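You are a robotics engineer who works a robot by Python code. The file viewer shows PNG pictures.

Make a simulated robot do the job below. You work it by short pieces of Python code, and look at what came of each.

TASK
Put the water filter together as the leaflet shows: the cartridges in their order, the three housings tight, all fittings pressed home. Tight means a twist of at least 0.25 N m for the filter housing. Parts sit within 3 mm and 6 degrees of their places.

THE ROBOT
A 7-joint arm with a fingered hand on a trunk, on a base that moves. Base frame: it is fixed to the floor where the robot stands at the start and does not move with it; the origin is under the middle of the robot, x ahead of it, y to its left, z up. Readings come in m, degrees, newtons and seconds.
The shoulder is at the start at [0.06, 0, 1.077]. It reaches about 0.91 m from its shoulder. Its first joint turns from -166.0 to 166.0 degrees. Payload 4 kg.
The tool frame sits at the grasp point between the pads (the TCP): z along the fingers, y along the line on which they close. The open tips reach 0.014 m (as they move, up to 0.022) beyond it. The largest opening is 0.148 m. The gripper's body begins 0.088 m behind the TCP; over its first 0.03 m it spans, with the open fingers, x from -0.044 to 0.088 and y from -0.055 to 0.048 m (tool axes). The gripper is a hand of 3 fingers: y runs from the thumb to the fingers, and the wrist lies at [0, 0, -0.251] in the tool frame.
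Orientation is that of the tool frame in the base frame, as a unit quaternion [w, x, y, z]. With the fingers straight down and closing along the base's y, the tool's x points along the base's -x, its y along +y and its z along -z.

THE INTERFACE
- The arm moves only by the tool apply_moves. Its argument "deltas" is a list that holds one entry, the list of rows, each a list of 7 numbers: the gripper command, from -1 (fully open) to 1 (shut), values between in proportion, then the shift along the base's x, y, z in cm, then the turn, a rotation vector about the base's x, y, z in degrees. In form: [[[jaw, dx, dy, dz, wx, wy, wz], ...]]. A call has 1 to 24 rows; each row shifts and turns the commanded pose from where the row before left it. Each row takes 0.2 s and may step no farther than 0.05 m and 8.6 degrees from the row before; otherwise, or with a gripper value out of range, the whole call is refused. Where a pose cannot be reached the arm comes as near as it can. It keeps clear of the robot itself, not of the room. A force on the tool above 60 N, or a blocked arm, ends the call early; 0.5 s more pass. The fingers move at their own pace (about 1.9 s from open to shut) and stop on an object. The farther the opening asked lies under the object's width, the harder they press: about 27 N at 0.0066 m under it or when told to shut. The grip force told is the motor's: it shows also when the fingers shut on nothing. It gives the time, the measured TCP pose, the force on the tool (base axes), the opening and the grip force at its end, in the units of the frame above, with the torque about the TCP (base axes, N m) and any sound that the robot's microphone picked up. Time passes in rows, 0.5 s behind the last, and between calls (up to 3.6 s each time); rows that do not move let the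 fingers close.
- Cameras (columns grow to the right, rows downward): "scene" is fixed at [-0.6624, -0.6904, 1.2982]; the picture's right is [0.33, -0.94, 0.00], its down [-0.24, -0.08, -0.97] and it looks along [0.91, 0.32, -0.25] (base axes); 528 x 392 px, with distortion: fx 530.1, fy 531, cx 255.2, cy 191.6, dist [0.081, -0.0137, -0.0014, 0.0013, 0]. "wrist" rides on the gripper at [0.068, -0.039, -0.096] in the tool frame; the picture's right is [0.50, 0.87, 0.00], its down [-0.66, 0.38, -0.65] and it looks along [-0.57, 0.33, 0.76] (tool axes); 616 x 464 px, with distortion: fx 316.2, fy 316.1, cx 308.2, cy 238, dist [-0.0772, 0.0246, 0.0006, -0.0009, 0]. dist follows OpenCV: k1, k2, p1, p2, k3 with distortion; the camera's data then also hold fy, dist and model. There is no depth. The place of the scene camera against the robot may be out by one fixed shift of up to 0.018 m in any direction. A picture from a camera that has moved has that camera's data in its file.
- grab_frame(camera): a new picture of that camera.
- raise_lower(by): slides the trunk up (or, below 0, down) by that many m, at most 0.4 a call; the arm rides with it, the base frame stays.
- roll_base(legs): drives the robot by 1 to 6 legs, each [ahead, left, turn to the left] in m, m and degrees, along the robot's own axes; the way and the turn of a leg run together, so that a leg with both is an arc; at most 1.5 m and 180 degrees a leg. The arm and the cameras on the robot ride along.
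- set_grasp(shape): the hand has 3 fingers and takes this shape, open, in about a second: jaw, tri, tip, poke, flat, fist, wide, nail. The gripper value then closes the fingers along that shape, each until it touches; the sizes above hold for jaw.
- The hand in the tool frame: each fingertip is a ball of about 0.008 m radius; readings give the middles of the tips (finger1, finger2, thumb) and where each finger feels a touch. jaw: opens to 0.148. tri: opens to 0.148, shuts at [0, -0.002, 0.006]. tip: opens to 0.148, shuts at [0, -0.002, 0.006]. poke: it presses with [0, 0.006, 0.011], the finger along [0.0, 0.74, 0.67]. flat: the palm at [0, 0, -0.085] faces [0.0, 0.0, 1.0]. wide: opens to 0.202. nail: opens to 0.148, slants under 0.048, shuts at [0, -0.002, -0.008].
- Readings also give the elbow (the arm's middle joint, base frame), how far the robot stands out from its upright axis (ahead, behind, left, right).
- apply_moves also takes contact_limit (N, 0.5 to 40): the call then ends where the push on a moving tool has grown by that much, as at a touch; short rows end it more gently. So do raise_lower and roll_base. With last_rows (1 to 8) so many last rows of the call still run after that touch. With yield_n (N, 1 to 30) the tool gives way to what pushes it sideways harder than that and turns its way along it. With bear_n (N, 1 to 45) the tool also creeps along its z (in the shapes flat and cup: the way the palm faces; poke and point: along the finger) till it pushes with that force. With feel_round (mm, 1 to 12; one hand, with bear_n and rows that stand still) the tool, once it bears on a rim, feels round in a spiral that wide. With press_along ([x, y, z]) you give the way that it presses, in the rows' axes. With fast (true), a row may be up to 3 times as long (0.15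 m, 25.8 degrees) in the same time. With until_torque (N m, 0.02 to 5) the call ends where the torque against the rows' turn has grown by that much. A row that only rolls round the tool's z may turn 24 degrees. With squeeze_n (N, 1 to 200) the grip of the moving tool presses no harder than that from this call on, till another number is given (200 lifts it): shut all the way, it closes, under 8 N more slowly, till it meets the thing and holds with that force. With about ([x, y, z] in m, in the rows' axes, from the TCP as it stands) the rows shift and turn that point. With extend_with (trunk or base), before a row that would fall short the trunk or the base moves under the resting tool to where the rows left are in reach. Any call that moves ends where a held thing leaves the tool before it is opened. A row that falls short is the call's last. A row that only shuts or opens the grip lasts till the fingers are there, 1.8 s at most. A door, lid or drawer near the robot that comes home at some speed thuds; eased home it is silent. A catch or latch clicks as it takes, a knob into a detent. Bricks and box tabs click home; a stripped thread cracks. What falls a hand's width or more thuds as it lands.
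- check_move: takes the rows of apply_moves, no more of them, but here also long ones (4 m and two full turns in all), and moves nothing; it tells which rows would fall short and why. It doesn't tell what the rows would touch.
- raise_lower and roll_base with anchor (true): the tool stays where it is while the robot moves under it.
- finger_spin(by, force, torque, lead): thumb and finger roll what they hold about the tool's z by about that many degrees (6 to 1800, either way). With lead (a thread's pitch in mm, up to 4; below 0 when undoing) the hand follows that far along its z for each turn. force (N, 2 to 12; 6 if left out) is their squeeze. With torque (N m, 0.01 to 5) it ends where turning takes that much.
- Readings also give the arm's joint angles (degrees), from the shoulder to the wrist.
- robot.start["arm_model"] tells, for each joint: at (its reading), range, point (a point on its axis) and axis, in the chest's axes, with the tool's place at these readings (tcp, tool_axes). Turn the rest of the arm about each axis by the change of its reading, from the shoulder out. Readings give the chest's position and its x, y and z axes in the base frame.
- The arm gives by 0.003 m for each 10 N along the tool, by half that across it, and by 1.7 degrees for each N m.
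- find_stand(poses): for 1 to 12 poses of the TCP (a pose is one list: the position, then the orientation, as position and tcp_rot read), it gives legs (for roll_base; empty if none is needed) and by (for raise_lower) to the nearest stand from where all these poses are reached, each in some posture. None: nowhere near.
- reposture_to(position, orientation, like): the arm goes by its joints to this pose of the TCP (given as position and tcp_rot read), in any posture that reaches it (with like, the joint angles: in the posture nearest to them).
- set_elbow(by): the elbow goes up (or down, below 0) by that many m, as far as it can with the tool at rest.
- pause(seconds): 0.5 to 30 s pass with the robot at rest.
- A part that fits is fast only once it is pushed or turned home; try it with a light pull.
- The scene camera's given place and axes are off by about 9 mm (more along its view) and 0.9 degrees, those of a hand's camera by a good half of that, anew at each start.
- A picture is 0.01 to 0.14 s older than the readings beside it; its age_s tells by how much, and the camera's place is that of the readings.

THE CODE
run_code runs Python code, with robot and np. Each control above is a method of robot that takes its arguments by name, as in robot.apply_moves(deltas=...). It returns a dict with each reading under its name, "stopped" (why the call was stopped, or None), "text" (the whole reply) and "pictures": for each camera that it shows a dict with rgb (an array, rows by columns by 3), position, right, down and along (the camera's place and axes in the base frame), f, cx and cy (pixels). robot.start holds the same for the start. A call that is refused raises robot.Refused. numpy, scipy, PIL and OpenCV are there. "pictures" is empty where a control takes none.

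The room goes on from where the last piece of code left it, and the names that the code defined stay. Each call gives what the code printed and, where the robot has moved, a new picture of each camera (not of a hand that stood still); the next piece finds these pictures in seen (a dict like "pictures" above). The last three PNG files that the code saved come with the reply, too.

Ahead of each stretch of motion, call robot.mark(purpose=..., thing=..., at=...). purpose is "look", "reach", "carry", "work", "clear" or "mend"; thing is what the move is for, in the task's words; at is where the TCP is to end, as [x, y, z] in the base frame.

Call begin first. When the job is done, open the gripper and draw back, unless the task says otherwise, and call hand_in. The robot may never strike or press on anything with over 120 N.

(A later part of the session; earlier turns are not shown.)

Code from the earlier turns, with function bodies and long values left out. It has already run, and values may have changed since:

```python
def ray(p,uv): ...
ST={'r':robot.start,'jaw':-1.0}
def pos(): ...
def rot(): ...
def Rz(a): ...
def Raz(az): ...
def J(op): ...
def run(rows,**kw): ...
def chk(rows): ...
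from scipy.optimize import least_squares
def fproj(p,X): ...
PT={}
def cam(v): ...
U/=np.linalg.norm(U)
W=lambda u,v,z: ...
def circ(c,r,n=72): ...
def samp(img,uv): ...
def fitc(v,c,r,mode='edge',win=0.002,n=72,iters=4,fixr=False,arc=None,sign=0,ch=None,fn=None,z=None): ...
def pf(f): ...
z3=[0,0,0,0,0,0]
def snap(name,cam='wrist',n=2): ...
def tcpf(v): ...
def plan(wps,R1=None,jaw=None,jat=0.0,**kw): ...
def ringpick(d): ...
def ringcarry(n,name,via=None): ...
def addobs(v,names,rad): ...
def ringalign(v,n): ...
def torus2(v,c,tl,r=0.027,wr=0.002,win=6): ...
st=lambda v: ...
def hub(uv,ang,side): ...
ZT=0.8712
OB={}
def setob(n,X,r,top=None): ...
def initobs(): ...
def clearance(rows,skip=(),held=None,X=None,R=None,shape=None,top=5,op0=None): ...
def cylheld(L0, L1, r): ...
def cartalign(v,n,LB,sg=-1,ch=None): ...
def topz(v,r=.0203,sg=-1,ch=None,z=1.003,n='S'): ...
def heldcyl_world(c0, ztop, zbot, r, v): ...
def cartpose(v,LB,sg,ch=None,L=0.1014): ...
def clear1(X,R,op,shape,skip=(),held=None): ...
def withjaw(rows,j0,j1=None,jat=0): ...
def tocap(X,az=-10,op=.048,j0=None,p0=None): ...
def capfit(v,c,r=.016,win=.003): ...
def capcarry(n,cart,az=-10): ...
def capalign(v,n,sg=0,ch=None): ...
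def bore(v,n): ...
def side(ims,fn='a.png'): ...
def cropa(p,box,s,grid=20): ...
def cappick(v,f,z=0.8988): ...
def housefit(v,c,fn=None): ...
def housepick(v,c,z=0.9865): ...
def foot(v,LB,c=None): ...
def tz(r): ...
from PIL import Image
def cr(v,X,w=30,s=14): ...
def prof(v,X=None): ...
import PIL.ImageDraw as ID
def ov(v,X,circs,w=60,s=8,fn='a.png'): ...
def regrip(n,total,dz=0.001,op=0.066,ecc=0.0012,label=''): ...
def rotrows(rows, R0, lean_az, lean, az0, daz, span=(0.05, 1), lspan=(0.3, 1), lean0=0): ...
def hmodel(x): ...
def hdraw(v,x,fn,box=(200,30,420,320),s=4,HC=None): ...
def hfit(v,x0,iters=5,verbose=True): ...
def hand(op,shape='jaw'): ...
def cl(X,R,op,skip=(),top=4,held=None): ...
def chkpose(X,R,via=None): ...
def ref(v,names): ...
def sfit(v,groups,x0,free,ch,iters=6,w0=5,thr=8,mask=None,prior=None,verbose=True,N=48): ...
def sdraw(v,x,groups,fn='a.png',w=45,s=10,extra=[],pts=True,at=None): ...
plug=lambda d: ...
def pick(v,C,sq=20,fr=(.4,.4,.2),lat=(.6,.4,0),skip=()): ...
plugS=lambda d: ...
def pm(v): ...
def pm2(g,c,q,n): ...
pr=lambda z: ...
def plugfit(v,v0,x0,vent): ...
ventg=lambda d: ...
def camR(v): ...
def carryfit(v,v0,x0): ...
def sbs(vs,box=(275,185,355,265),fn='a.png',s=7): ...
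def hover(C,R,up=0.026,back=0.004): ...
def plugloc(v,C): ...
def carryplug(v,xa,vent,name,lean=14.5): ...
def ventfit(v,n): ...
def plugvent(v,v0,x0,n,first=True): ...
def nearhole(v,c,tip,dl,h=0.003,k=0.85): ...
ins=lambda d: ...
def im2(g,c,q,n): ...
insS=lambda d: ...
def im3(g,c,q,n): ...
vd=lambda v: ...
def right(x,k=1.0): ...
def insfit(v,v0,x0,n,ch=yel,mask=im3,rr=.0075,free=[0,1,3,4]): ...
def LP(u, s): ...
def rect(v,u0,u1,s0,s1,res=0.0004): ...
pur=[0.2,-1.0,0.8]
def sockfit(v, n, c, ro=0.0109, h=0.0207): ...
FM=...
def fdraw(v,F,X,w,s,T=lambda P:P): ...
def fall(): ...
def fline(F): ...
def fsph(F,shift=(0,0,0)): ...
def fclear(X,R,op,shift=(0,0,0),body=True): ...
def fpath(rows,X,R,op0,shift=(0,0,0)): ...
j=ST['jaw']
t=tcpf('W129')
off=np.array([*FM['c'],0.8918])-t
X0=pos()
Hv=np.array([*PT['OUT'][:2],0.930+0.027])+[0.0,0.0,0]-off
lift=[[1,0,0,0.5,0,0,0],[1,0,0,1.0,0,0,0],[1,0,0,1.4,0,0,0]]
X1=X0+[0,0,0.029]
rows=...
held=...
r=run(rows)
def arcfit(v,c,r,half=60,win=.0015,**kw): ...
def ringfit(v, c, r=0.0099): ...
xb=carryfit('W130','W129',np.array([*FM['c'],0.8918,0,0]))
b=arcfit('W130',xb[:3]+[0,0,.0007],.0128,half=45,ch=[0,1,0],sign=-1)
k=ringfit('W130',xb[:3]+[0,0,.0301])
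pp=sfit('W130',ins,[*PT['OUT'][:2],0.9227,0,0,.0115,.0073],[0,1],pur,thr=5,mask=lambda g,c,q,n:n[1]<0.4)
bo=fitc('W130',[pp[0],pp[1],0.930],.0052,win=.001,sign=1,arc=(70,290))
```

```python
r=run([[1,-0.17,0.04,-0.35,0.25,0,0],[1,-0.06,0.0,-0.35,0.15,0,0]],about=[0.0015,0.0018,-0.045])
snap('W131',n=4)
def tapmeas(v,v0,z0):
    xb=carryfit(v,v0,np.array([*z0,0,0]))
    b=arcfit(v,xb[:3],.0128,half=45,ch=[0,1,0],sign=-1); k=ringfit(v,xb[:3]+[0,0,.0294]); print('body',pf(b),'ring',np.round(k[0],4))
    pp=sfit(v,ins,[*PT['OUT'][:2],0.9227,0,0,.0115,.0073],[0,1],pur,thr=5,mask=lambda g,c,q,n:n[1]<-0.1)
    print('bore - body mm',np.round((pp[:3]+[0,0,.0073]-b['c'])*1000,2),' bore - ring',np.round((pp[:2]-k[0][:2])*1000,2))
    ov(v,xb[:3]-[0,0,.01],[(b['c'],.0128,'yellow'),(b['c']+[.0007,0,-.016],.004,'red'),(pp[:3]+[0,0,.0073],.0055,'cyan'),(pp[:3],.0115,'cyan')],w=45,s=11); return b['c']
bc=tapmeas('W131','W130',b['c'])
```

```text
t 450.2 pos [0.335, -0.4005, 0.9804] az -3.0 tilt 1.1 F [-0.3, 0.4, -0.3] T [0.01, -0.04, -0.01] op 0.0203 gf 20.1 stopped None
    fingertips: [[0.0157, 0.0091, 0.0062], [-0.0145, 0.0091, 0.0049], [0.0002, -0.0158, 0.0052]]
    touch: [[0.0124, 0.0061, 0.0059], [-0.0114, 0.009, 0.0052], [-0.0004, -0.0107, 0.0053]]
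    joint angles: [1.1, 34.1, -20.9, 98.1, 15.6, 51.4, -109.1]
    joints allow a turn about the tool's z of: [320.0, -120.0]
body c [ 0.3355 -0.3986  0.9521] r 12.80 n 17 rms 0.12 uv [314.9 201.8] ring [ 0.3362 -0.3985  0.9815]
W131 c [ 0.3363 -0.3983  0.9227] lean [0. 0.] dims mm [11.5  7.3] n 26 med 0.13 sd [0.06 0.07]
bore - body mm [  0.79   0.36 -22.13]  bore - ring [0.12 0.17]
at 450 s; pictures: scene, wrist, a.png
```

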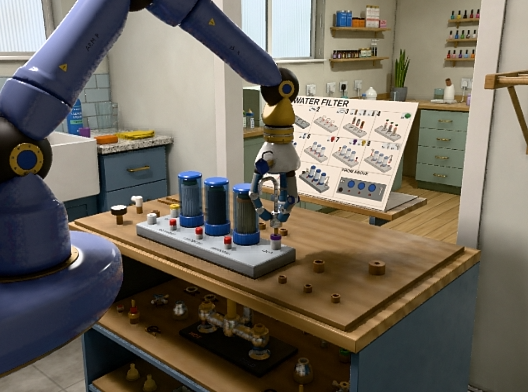

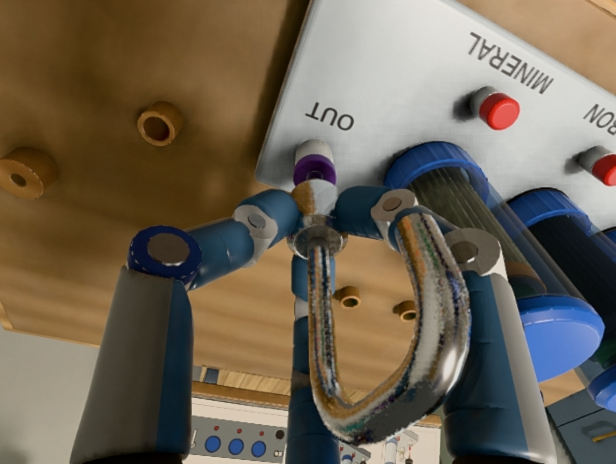

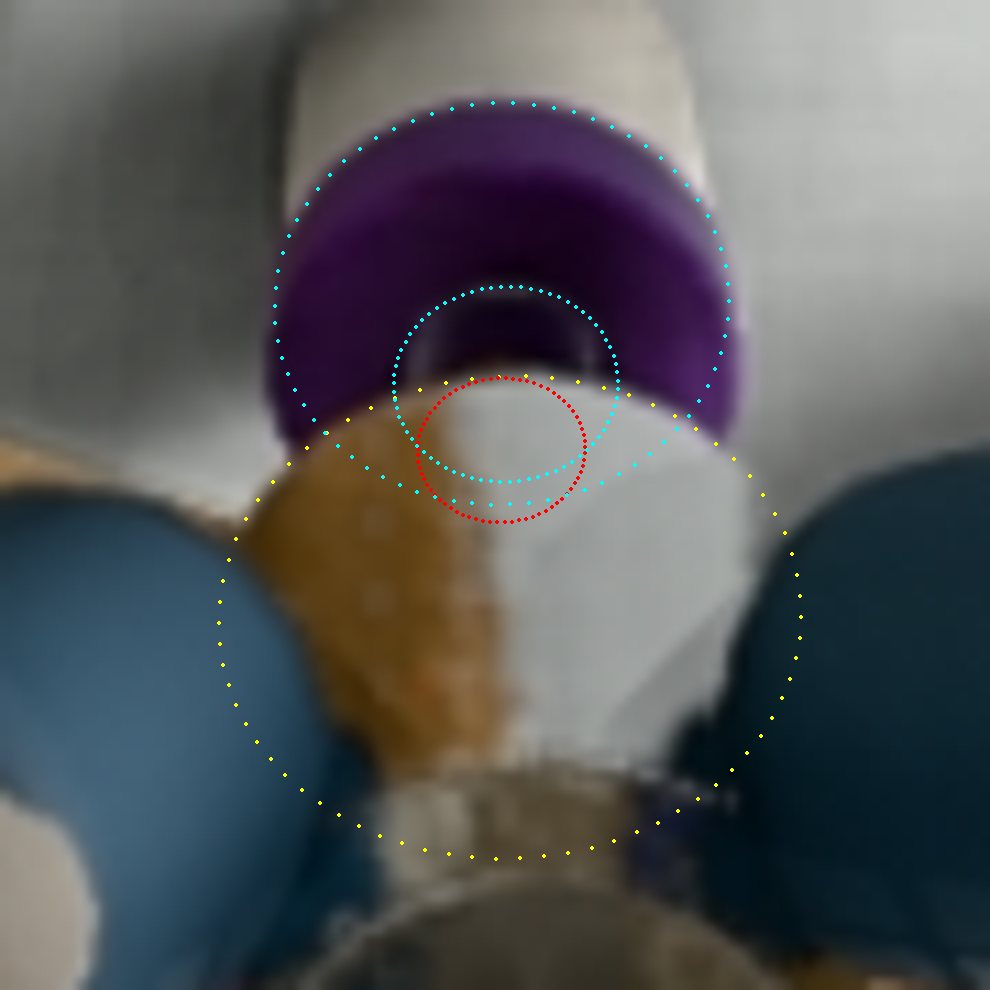

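```python
robot.mark(purpose='work',thing='tap',at=(pos()+[0,0,-.022]).tolist())
z0=tcpf('W131')[2]
rows=[[1,0.0,0.03,-0.2,0,0,0]]+[[1,0,0,-0.2,0,0,0]]*2+[[1,0,0,-0.3,0,0,0]]*7
r=run(rows,contact_limit=4)
snap('W132',n=4); print('down',(z0-tcpf('W132')[2])*1000); sbs(['W131','W132'],box=(265,130,365,260),s=7)
```

```text
t 452.6 pos [0.3351, -0.4004, 0.9601] az -3.0 tilt 1.1 F [0.0, -0.5, -0.7] T [0.01, 0.01, 0.02] op 0.0205 gf 20.3 stopped stopped in row 9: the force on the tool changed by as much as was asked; the commanded pose now lies on the row's line, as far along as the tool got
    fingertips: [[0.0157, 0.0091, 0.0062], [-0.0145, 0.0091, 0.0049], [0.0002, -0.0158, 0.0052]]
    touch: [[0.0119, 0.0091, 0.0055], [-0.0102, 0.008, 0.0054], [-0.0004, -0.0113, 0.0044]]
    joint angles: [1.8, 35.9, -19.9, 98.9, 16.3, 48.8, -109.6]
    joints allow a turn about the tool's z of: [320.0, -120.0]
    heard: snap
    stopped in row 9: the force on the tool changed by as much as was asked; the commanded pose now lies on the row's line, as far along as the tool got
down 20.89999999999992
at 453 s; pictures: scene, wrist, a.png
```

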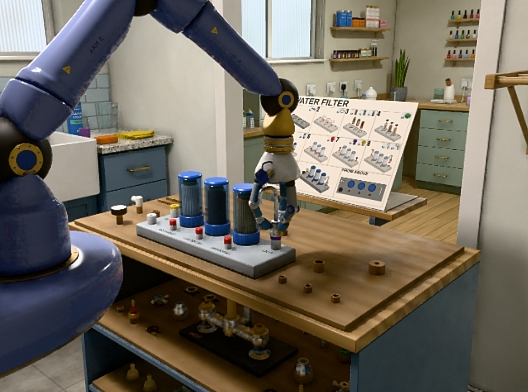

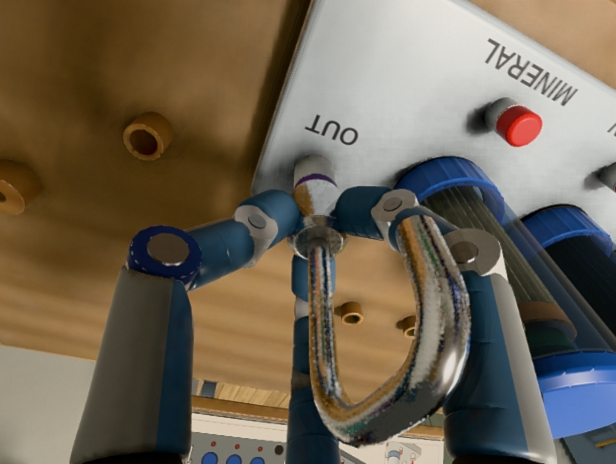

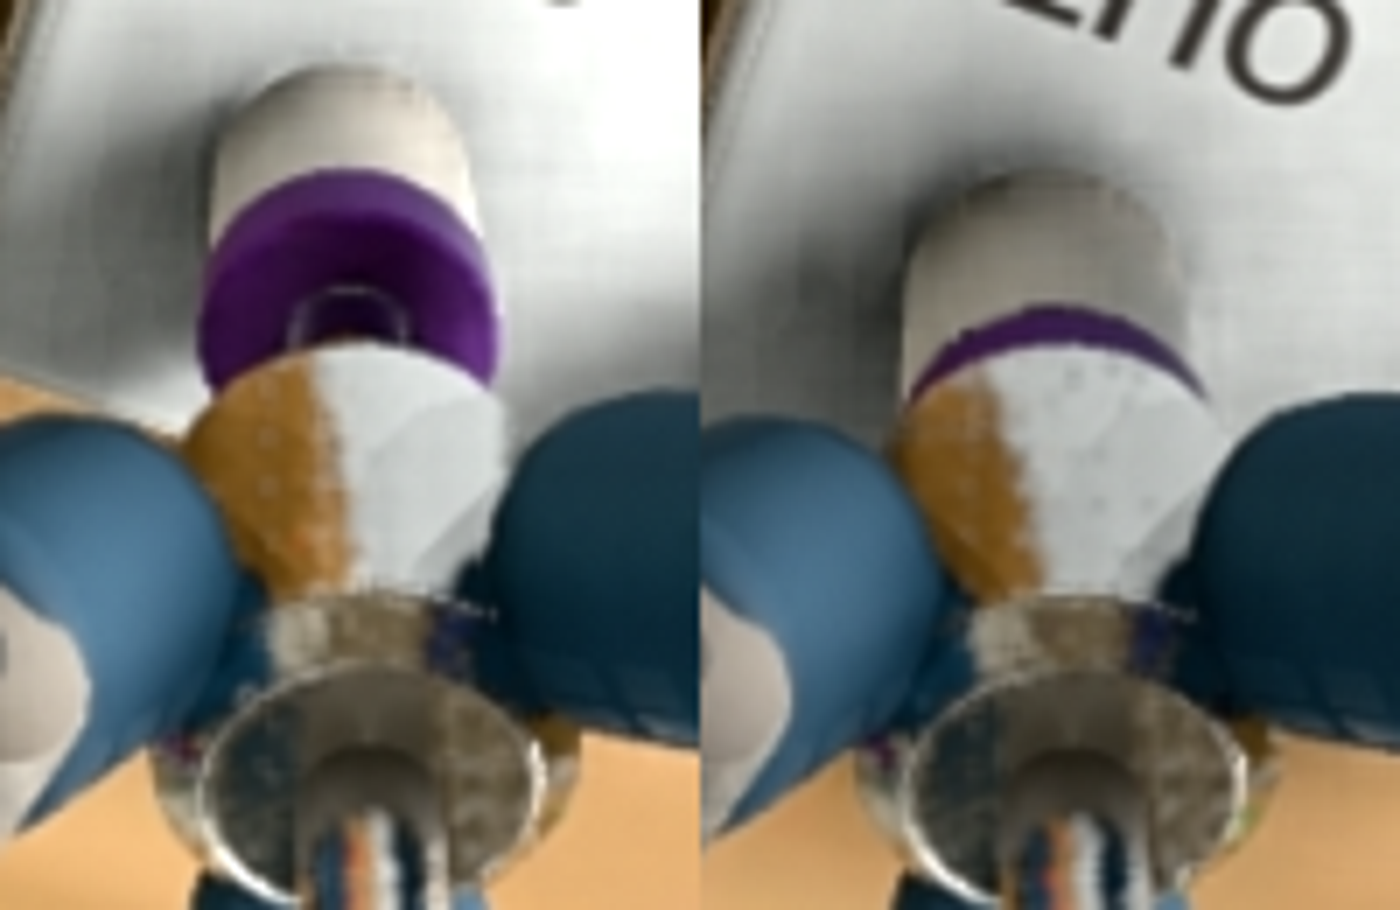

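```python
r=run([[1,0,0,0,0,0,0]]*4,bear_n=12,press_along=[0,0,-1]); fz=r['wrist_force'][2]; snap('W133',n=4)
u=fz*0.045+0.16
r=run([[1,0,0,u*.55,0,0,0],[1,0,0,u*.3,0,0,0],[1,0,0,u*.15,0,0,0],[1]+z3,[1]+z3])
snap('W134',n=4); print('down',(z0-tcpf('W133')[2])*1000,(z0-tcpf('W134')[2])*1000); sbs(['W132','W133','W134'],box=(275,140,355,230),s=7)
```

```text
t 453.6 pos [0.3335, -0.4004, 0.9605] az -3.1 tilt 1.1 F [-0.6, 0.5, 11.8] T [0.04, 0.04, 0.03] op 0.0207 gf 20.1 stopped None
    mean force: [-0.69, 0.63, 8.96]
    fingertips: [[0.0155, 0.0096, 0.0058], [-0.0145, 0.0091, 0.0049], [0.0002, -0.0158, 0.0052]]
    touch: [[0.0124, 0.0086, 0.0045], [-0.0114, 0.0077, 0.0042], [0.0004, -0.0112, 0.0047]]
    joint angles: [2.0, 36.1, -19.7, 98.9, 16.3, 48.5, -109.7]
    joints allow a turn about the tool's z of: [320.0, -120.0]
t 454.7 pos [0.3339, -0.3995, 0.9616] az -3.0 tilt 0.9 F [0.4, 0.1, -4.9] T [0.0, 0.03, 0.03] op 0.0209 gf 20.0 stopped None
    mean force: [0.01, 0.73, -4.12]
    fingertips: [[0.0159, 0.0103, 0.0064], [-0.0167, 0.0078, 0.0054], [0.0002, -0.0158, 0.0052]]
    touch: [[0.0108, 0.0073, 0.0048], [-0.011, 0.0074, 0.0042], [0.0003, -0.0119, 0.0057]]
    joint angles: [1.9, 35.9, -19.7, 98.9, 16.1, 48.8, -109.6]
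    joints allow a turn about the tool's z of: [320.0, -120.0]
down 21.250124571042804 20.140087766901125
at 455 s; pictures: scene, wrist, a.png
```

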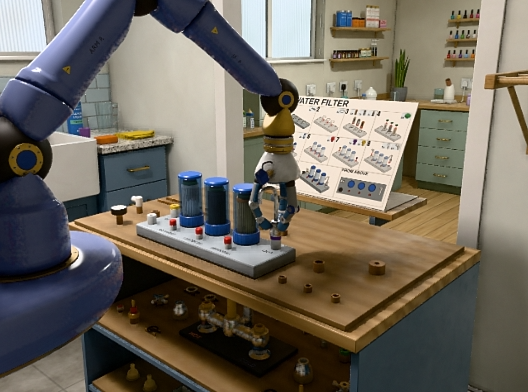

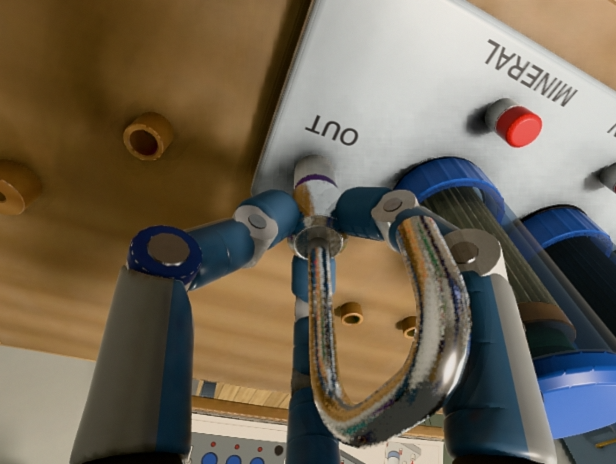

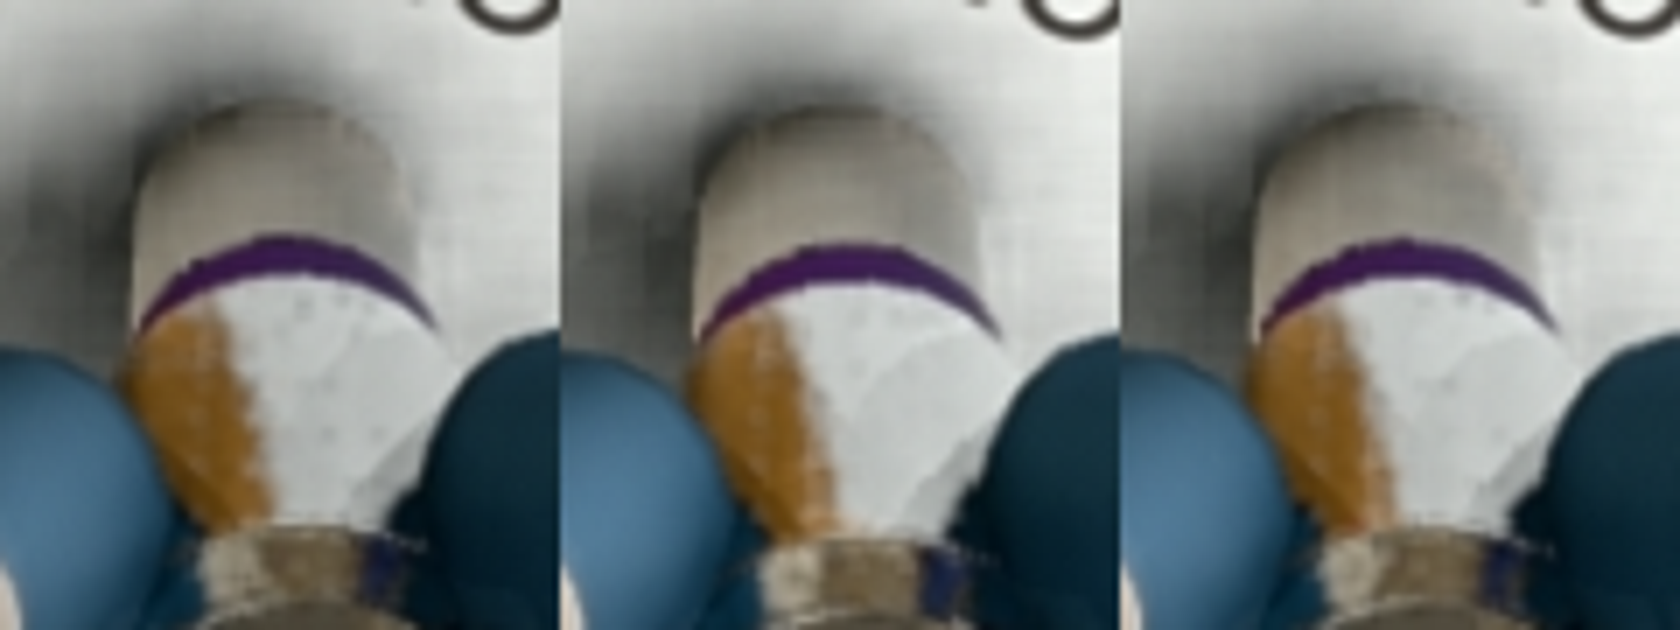

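```python
EM=dict(c=np.array([0.563,0.062]),rb=.010,z0=0.8918,z1=0.920,za=0.911,ra=.008,La=.027,Lb=.031,rc=.0068,az=66.3)
def ecirc(E):
    d=np.array([np.cos(np.radians(E['az'])),np.sin(np.radians(E['az'])),0]); s=np.array([-d[1],d[0],0]); Z=np.array([0,0,1.]); a=np.linspace(0,2*np.pi,48)[:,None]; c=np.array([*E['c'],E['za']])
    return [(circ([*E['c'],ZT],.008,40),'cyan'),(circ([*E['c'],E['z0']],E['rb'],48),'yellow'),(circ([*E['c'],E['z1']],E['rb'],48),'red'),(c+d*E['La']+E['ra']*(np.cos(a)*s+np.sin(a)*Z),'lime'),(c+d*E['Lb']+E['rc']*(np.cos(a)*s+np.sin(a)*Z),'magenta'),(c+d*.012+E['ra']*(np.cos(a)*s+np.sin(a)*Z),'lime')]
def pdraw(v,sets,X,w,s):
    p=cam(v); uv=fproj(p,np.array(X)); x0,y0=int(uv[0]),int(uv[1]); im=cr(v,X,w,s); d=ID.Draw(im)
    for P,col in sets:
        for u in fproj(p,P): a,b=(u[0]-(x0-w)+.5)*s,(u[1]-(y0-w)+.5)*s; d.ellipse((a-1.4,b-1.4,a+1.4,b+1.4),fill=col)
    return im
def eall():
    X=[0.567,0.071,0.905]
    ims=[pdraw(v,ecirc(EM),X,w,s).resize((800,800)) for v,w,s in (('W108',80,5),('W109',100,4),('W62',40,10),('S74',16,25))]
    im=Image.new('RGB',(1600,1600))
    for i,a in enumerate(ims): im.paste(a,(800*(i%2),800*(i//2)))
    im.save('a.png')
eall()
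```

```text
at 455 s; pictures: a.png
```

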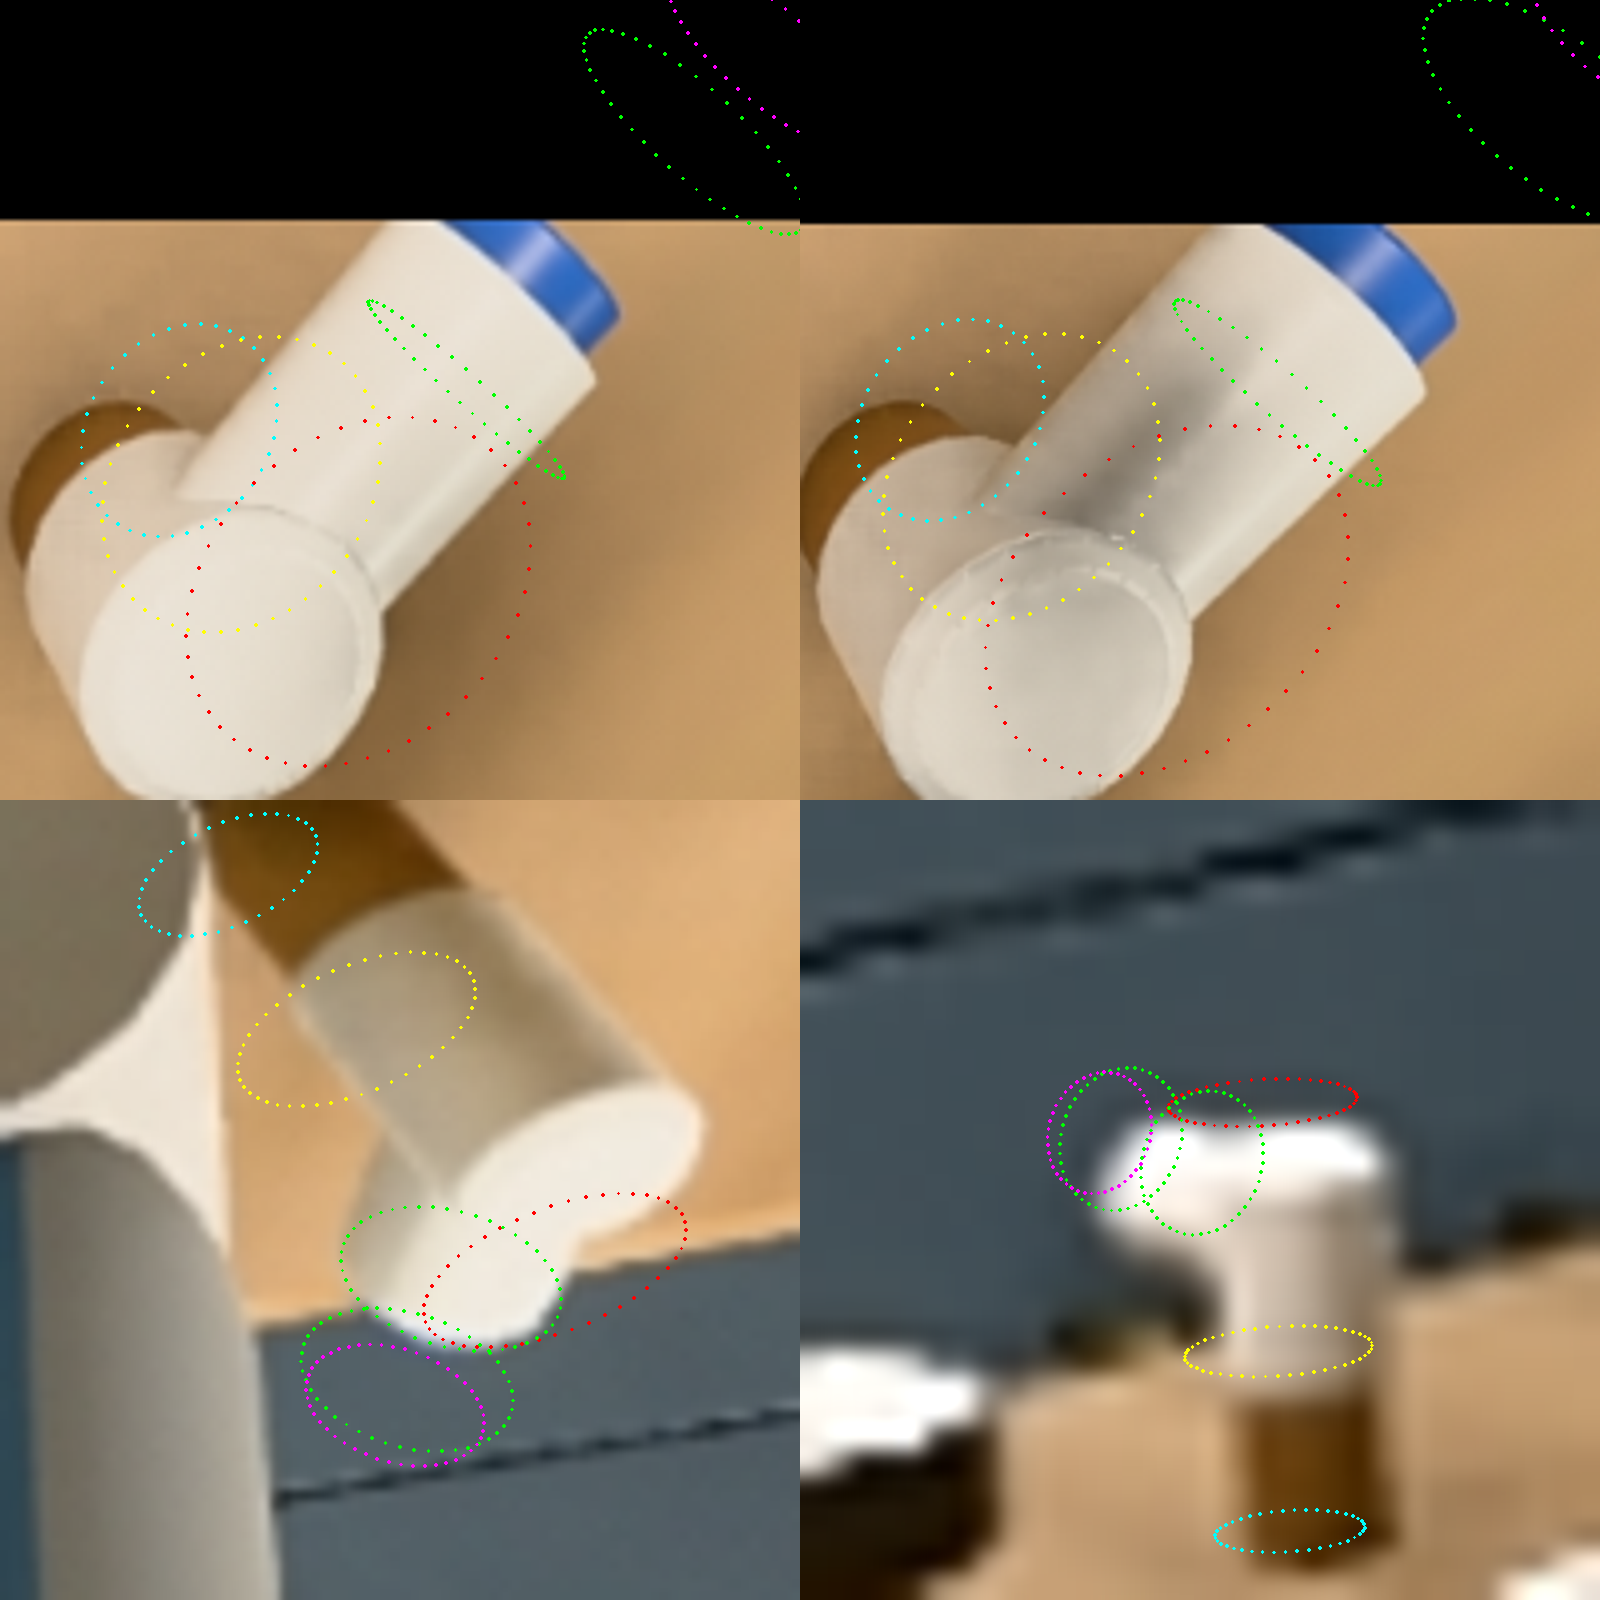

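```python
Xc=np.array([0.567,0.071,0.905])
def conv(v,w,s,ox,oy,pts):
    uv=fproj(cam(v),Xc); x0,y0=int(uv[0]),int(uv[1]); return np.array([[(a-ox)/s-.5+x0-w,(b-oy)/s-.5+y0-w] for a,b in pts])
OBSE=[]
for v,w,s,ox,oy,D in (('W108',80,5,0,0,{0:[(12,530),(30,460),(75,412),(125,402),(175,422)],1:[(27,590),(50,520),(100,460),(160,433),(200,435)],2:[(80,690),(110,590),(180,520),(250,505),(340,545),(380,620),(375,700),(330,775)],3:[(445,222),(520,285),(595,375)],4:[(548,222),(600,280),(620,315)],6:[(385,222),(280,360),(180,490),(595,385),(490,497),(385,608)]}),
 ('W109',100,4,800,0,{0:[(805,465),(850,415),(905,400),(960,425)],1:[(818,590),(850,510),(910,450),(970,437),(1010,447)],2:[(882,710),(920,620),(990,550),(1070,527),(1160,570),(1192,650),(1160,745)],3:[(1265,225),(1350,290),(1425,385)],4:[(1385,225),(1435,275),(1456,320)],6:[(1425,398),(1310,510),(1192,622)]}),
 ('W62',40,10,0,800,{1:[(295,985),(340,930),(410,895),(470,888)],2:[(455,1200),(510,1130),(600,1090),(670,1090),(702,1130),(660,1195)],3:[(343,1250),(380,1310),(470,1350),(540,1325)]})):
    for k,pts in D.items(): OBSE.append((v,k,conv(v,w,s,ox,oy,pts)))
keys=['rb','z0','z1','za','ra','La','Lb','rc']
def mk(x): E=dict(EM); E['c']=x[:2]; E.update(dict(zip(keys,x[2:10]))); E['az']=x[10]*1000; return E
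def segd(P,uv):
    A,B=P[:-1],P[1:]; d=B-A; t=np.clip(((uv[:,None]-A)*d).sum(-1)/(d*d).sum(-1),0,1); return np.linalg.norm(uv[:,None]-A-t[...,None]*d,axis=-1).min(1)
def rese(x):
    E=mk(x); S_=ecirc(E); out=[]
    for v,k,uv in OBSE:
        p=cam(v)
        if k==6:
            d=np.array([np.cos(np.radians(E['az'])),np.sin(np.radians(E['az'])),0]); c=np.array([*E['c'],E['za']]); rr=ray(p,uv); n=np.cross(rr,d); n/=np.linalg.norm(n,axis=1)[:,None]
            out+=list((np.abs(n@(c-p['position']))-E['ra'])/0.0003)
        else:
            P=S_[k][0]; out+=list(segd(fproj(p,np.r_[P,P[:1]]),uv))
    return np.array(out)
x0=np.array([0.559,0.055,.0095,.891,.917,.909,.008,.024,.028,.0068,.0663])
so=least_squares(rese,x0,x_scale=.001,loss='soft_l1'); EM=mk(so.x); print({k:np.round(v,4) for k,v in EM.items()},np.sqrt(np.mean(so.fun**2))); eall()
```

```text
code222:12: RuntimeWarning: invalid value encountered in divide
  A,B=P[:-1],P[1:]; d=B-A; t=np.clip(((uv[:,None]-A)*d).sum(-1)/(d*d).sum(-1),0,1); return np.linalg.norm(uv[:,None]-A-t[...,None]*d,axis=-1).min(1)
Traceback (most recent call last):
  File "code222", line 24, in <module>
    so=least_squares(rese,x0,x_scale=.001,loss='soft_l1'); EM=mk(so.x); print({k:np.round(v,4) for k,v in EM.items()},np.sqrt(np.mean(so.fun**2))); eall()
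ValueError: Residuals are not finite in the initial point.
at 455 s; pictures: none, as the robot has not moved
```

```python
def segd(P,uv):
    A,B=P[:-1],P[1:]; d=B-A; t=np.clip(((uv[:,None]-A)*d).sum(-1)/((d*d).sum(-1)+1e-12),0,1); return np.linalg.norm(uv[:,None]-A-t[...,None]*d,axis=-1).min(1)
x0=np.array([0.5585,0.055,.0095,.891,.917,.909,.008,.024,.028,.0068,.0663])
so=least_squares(rese,x0,x_scale=.001,loss='soft_l1'); EM=mk(so.x); print({k:np.round(v,4) for k,v in EM.items()},np.sqrt(np.mean(so.fun**2))); eall()
```

```text
{'c': array([0.5591, 0.0553]), 'rb': np.float64(0.0096), 'z0': np.float64(0.8927), 'z1': np.float64(0.9165), 'za': np.float64(0.9087), 'ra': np.float64(0.008), 'La': np.float64(0.026), 'Lb': np.float64(0.027), 'rc': np.float64(0.0066), 'az': np.float64(66.9932)} 1.7909805282267672
at 455 s; pictures: a.png
```

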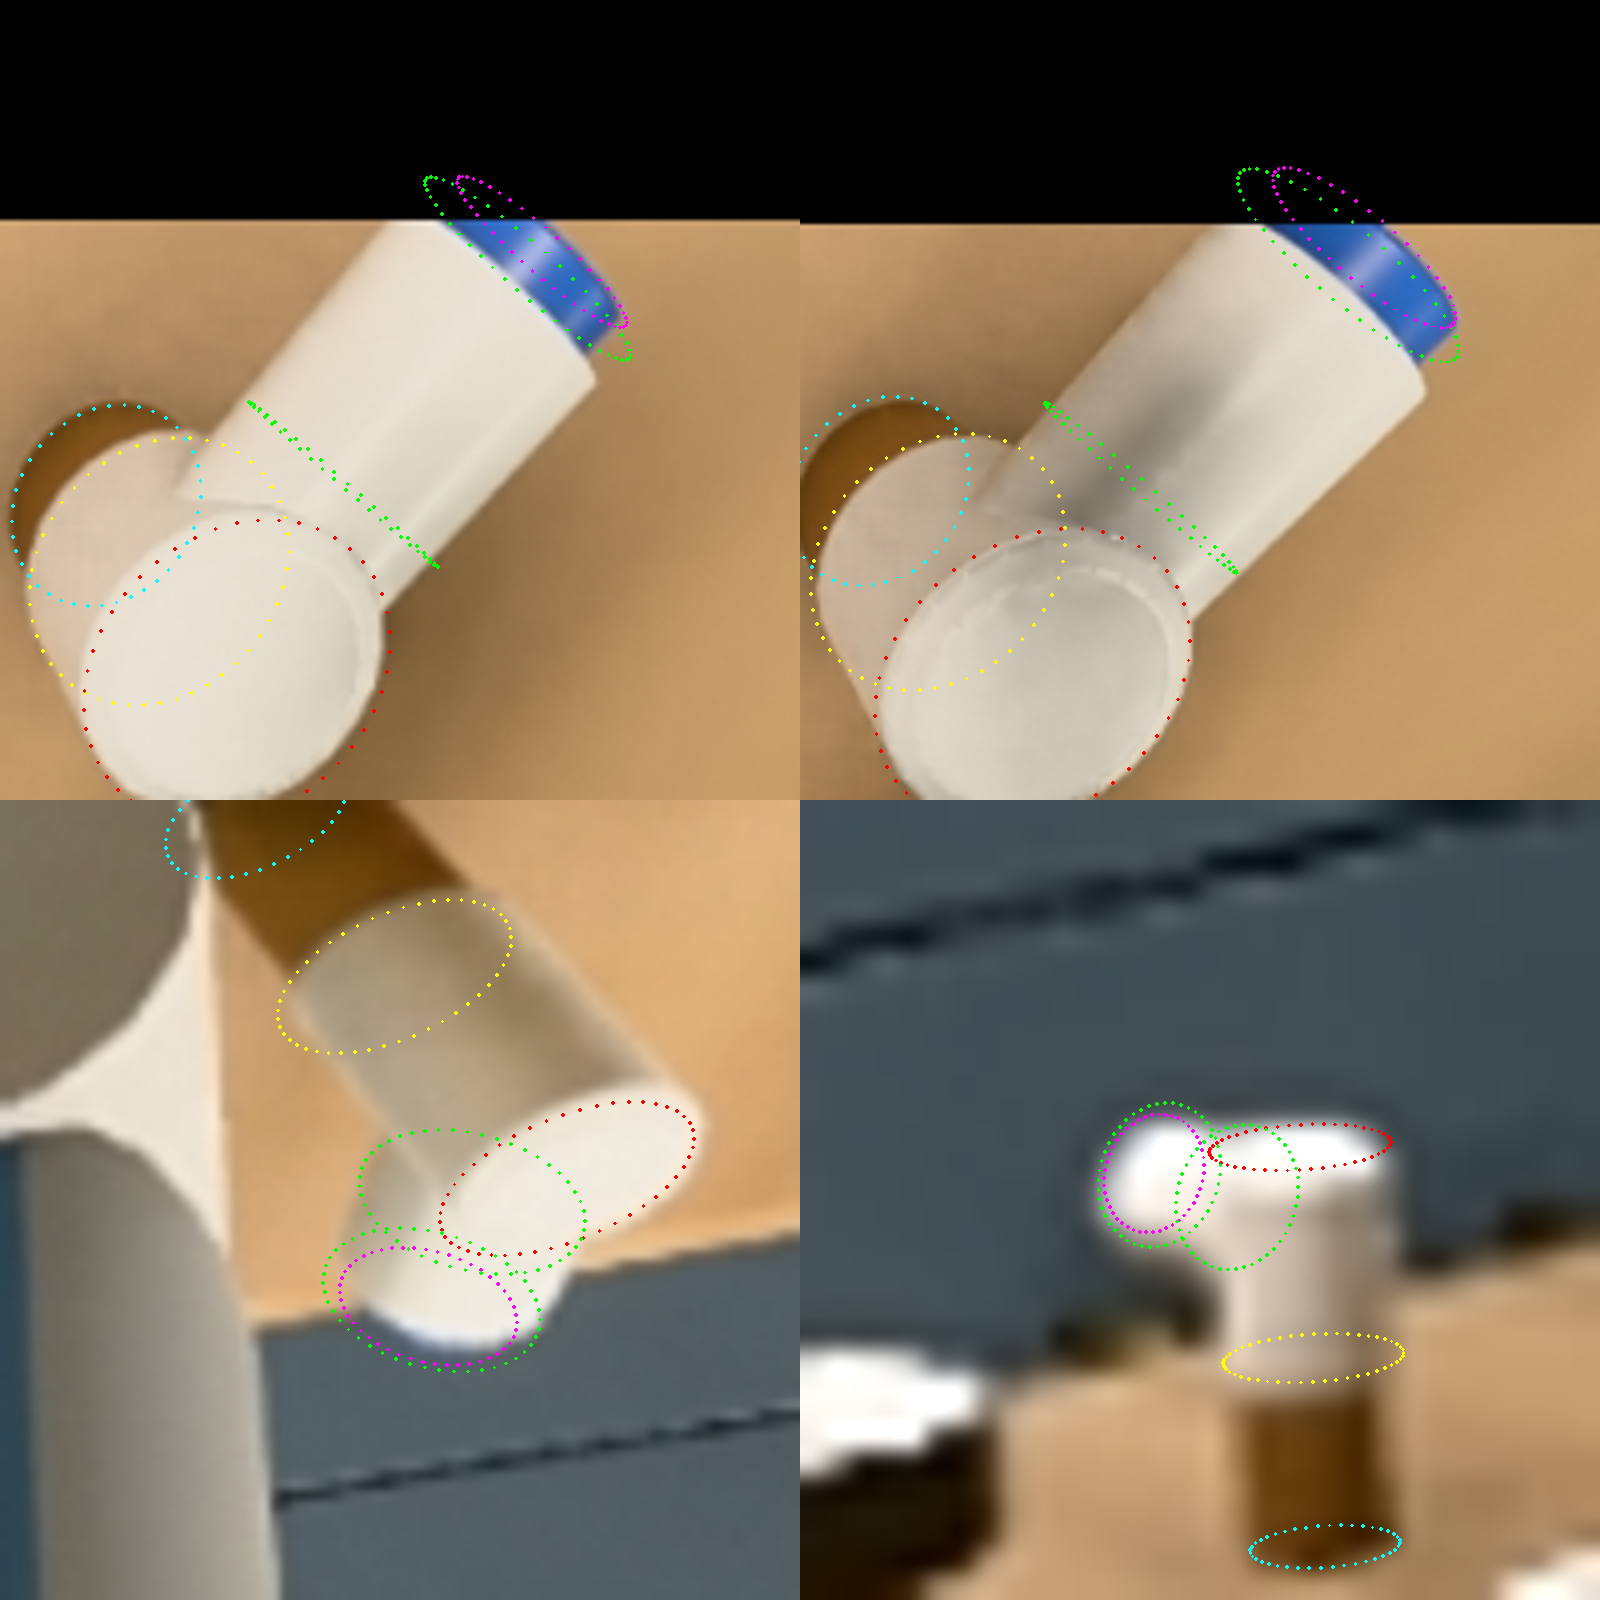

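```python
EM.update(c=np.array([0.5591,0.0551]),rb=.0095,z0=.8918,z1=.916,za=.908,La=.024,Lb=.027,az=66.3)
setob('elbow',EM['c'],0.0097,0.9165); OB.pop('elbowarm',None)
for k,t_ in enumerate((.01,.0195)): setob('arm%d'%k,EM['c']+U[:2]*t_,0.008,0.916)
sh=np.array([*(PT['OUT'][:2]-FM['c']),0.930-0.8918]); RE=Raz(66.3-120); jt=J(0.056); je=J(0.068)
X0=pos()+[0,0,0.0012]; Hv=np.array([*EM['c'],0.944])+U*0.002
up=[[jt]+z3]+[[jt,0.1*i,-0.0,dz,0,0,0] for i,dz in zip((0,0,0,0,0),(1.0,2.4,3.0,2.6,1.5))]; X1=X0+[0,0,0.105]
print(chk(up)); fpath(up[1:],X0,rot(),.056,sh); clearance(up[1:],op0=.056)
rows=plan([W(-0.12,0.475,1.075),W(0.13,0.49,1.07),Hv+[0,0,0.035]-U*0.02,Hv],p0=X1,R1=RE,v=0.045,rad=0.06,rotspan=(0.15,0.9))
rows=withjaw(rows,jt,je,0.3); print(len(rows),chk(up+rows)); fpath(rows,X1,rot(),.056,sh); clearance(rows,X=X1,op0=.056)
G=np.array([*EM['c'],0.9135]); print(cl(G,RE,.068)); 
Gi=np.array([*PT['IN'][:2],0.9135+0.0382]); print(cl(Gi,RE,.018,('IN',)),'|',cl(Gi,RE,.068,('IN',)),'|',min(clear1(Gi+[0,0,z],RE,.068,'jaw')['white'] for z in np.linspace(0,.05,6)))
```

```text
every row is in reach
tap clearance 8 mm (f1tip, row 4)
clearance mm: orange 13 (f1prox, row 1), OUT 27 (f2tip, row 1), colM 46 (f1tip, row 1), plate 47 (f2tip, row 1), vM 57 (f1tip, row 1)
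15 every row is in reach
tap clearance 17 mm (thtip, row 2)
clearance mm: arm1 19 (f1tip, row 15), arm0 25 (f1tip, row 15), white 28 (thtip, row 9), elbow 29 (f2tip, row 15), orange 29 (f1tip, row 2)
arm1 6 (f1tip), arm0 15 (f1tip), gauge 17 (thmid), elbow 23 (f2tip)
white 14 (palm), plate 35 (f1tip), GP 41 (thtip), colS 44 (thtip) | white 14 (palm), GP 27 (thtip), plate 35 (thtip), colS 39 (thtip) | (np.float64(0.014280569644954477), 'palm')
at 455 s; pictures: scene, wrist
```

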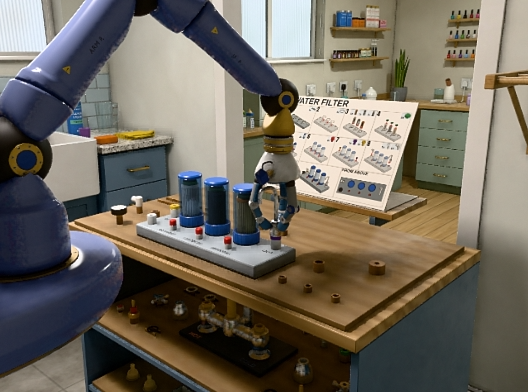

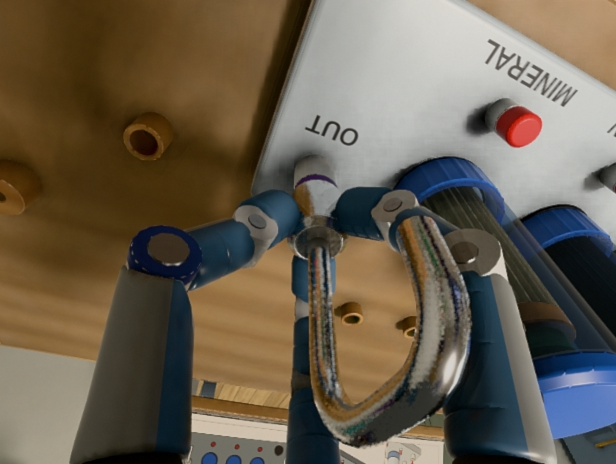

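```python
up[1][1]=0.15; up[1][2]=0.08; up[2][1]=0.08
fpath(up[1:],X0,rot(),.056,sh)
rows[5][1]-=0.23; rows[5][2]-=0.08
robot.mark(purpose='clear',thing='tap',at=X1.tolist()); r=run(up)
robot.mark(purpose='reach',thing='elbow',at=Hv.tolist()); r=run(rows)
snap('W135',n=4); print(tcpf('W135'),Hv)
pdraw('W135',ecirc(EM),[0.562,0.062,0.9],75,7).save('a.png')
snap('S75','scene',6); cr('S75',[0.33,-0.39,0.97],50,9).save('b.png')
```

```text
tap clearance 10 mm (f1tip, row 4)
t 457.3 pos [0.3354, -0.3994, 1.0664] az -3.1 tilt 0.9 F [0.3, 0.4, 0.0] T [0.03, 0.02, 0.0] op 0.0558 gf 0.0 stopped None
    fingertips: [[0.0307, 0.018, 0.006], [-0.0301, 0.0181, 0.0063], [-0.0009, -0.0358, 0.0059]]
    joint angles: [0.7, 27.0, -21.2, 92.4, 11.3, 63.3, -105.5]
    joints allow a turn about the tool's z of: [310.0, -80.0]
t 460.8 pos [0.5597, 0.0575, 0.9436] az -53.7 tilt 0.3 F [0.5, 0.1, 1.1] T [0.01, 0.05, 0.02] op 0.0673 gf 0.0 stopped None
    fingertips: [[0.0353, 0.0207, 0.0067], [-0.0356, 0.0212, 0.0065], [0.0, -0.0418, 0.0056]]
    joint angles: [-47.8, 58.8, -20.9, 58.3, 19.5, 65.7, -1.5]
    joints allow a turn about the tool's z of: [190.0, -190.0]
[0.5601 0.0573 0.9434] [0.5599 0.0569 0.944 ]
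at 461 s; pictures: scene, wrist, a.png, b.png
```

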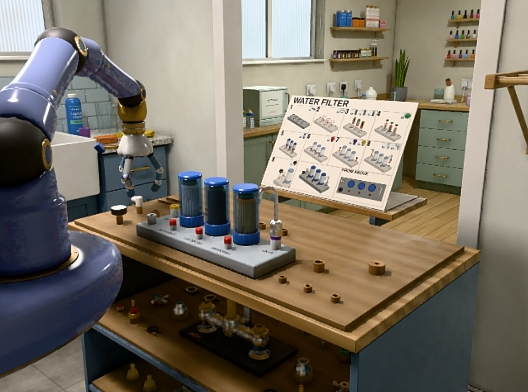

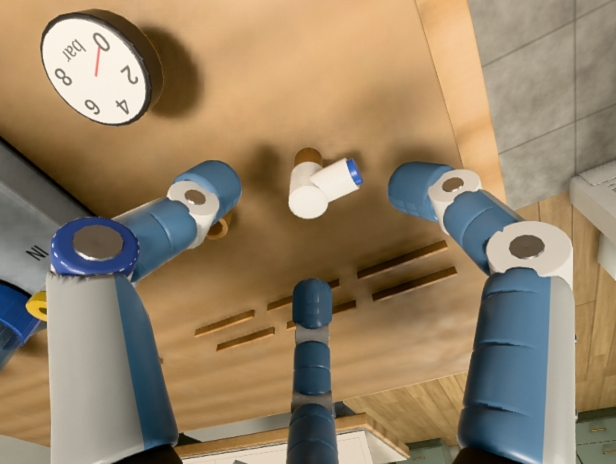

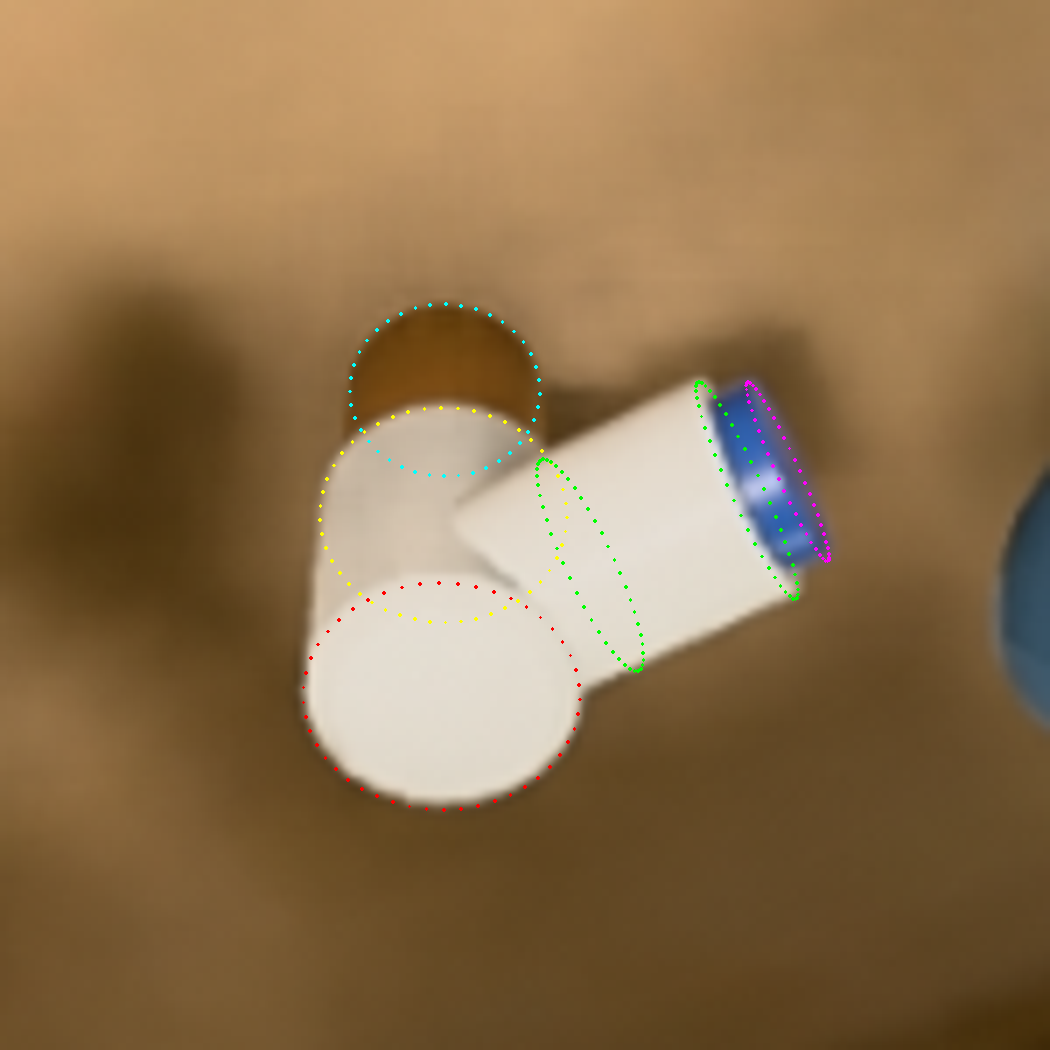

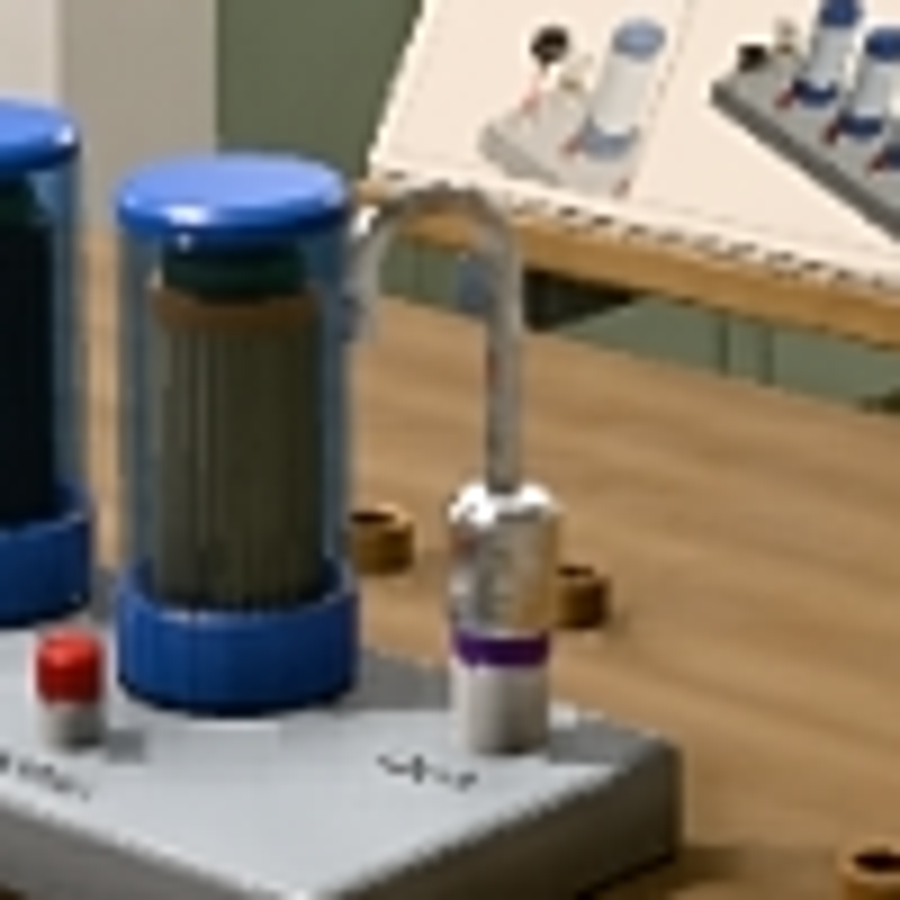

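```python
C=np.array([*EM['c'],0.9075])+U*0.0015
G,rows=pick('W135',C)
robot.mark(purpose='reach',thing='elbow',at=G.tolist())
r=run(rows)
snap('W136',n=4); print(tcpf('W136'),G)
pdraw('W136',ecirc(EM),[0.562,0.062,0.9],75,7).save('a.png')
```

```text
move cm [-0.04 -0.08 -3.04]
clearance mm: arm1 7 (f1tip, row 2), arm0 17 (f1tip, row 2), gauge 17 (thmid, row 3), elbow 22 (f2tip, row 2), table 27 (thtip, row 3)
t 461.9 pos [0.5594, 0.0561, 0.9121] az -53.7 tilt 0.3 F [-0.6, 0.2, -0.7] T [0.02, -0.04, -0.02] op 0.0673 gf 0.0 stopped None
    fingertips: [[0.0353, 0.0207, 0.0067], [-0.0356, 0.0212, 0.0065], [0.0, -0.0418, 0.0056]]
    joint angles: [-47.4, 61.2, -20.1, 59.2, 19.8, 62.3, -2.0]
    joints allow a turn about the tool's z of: [190.0, -200.0]
[0.5599 0.0561 0.9124] [0.5597 0.0565 0.913 ]
at 462 s; pictures: scene, wrist, a.png
```

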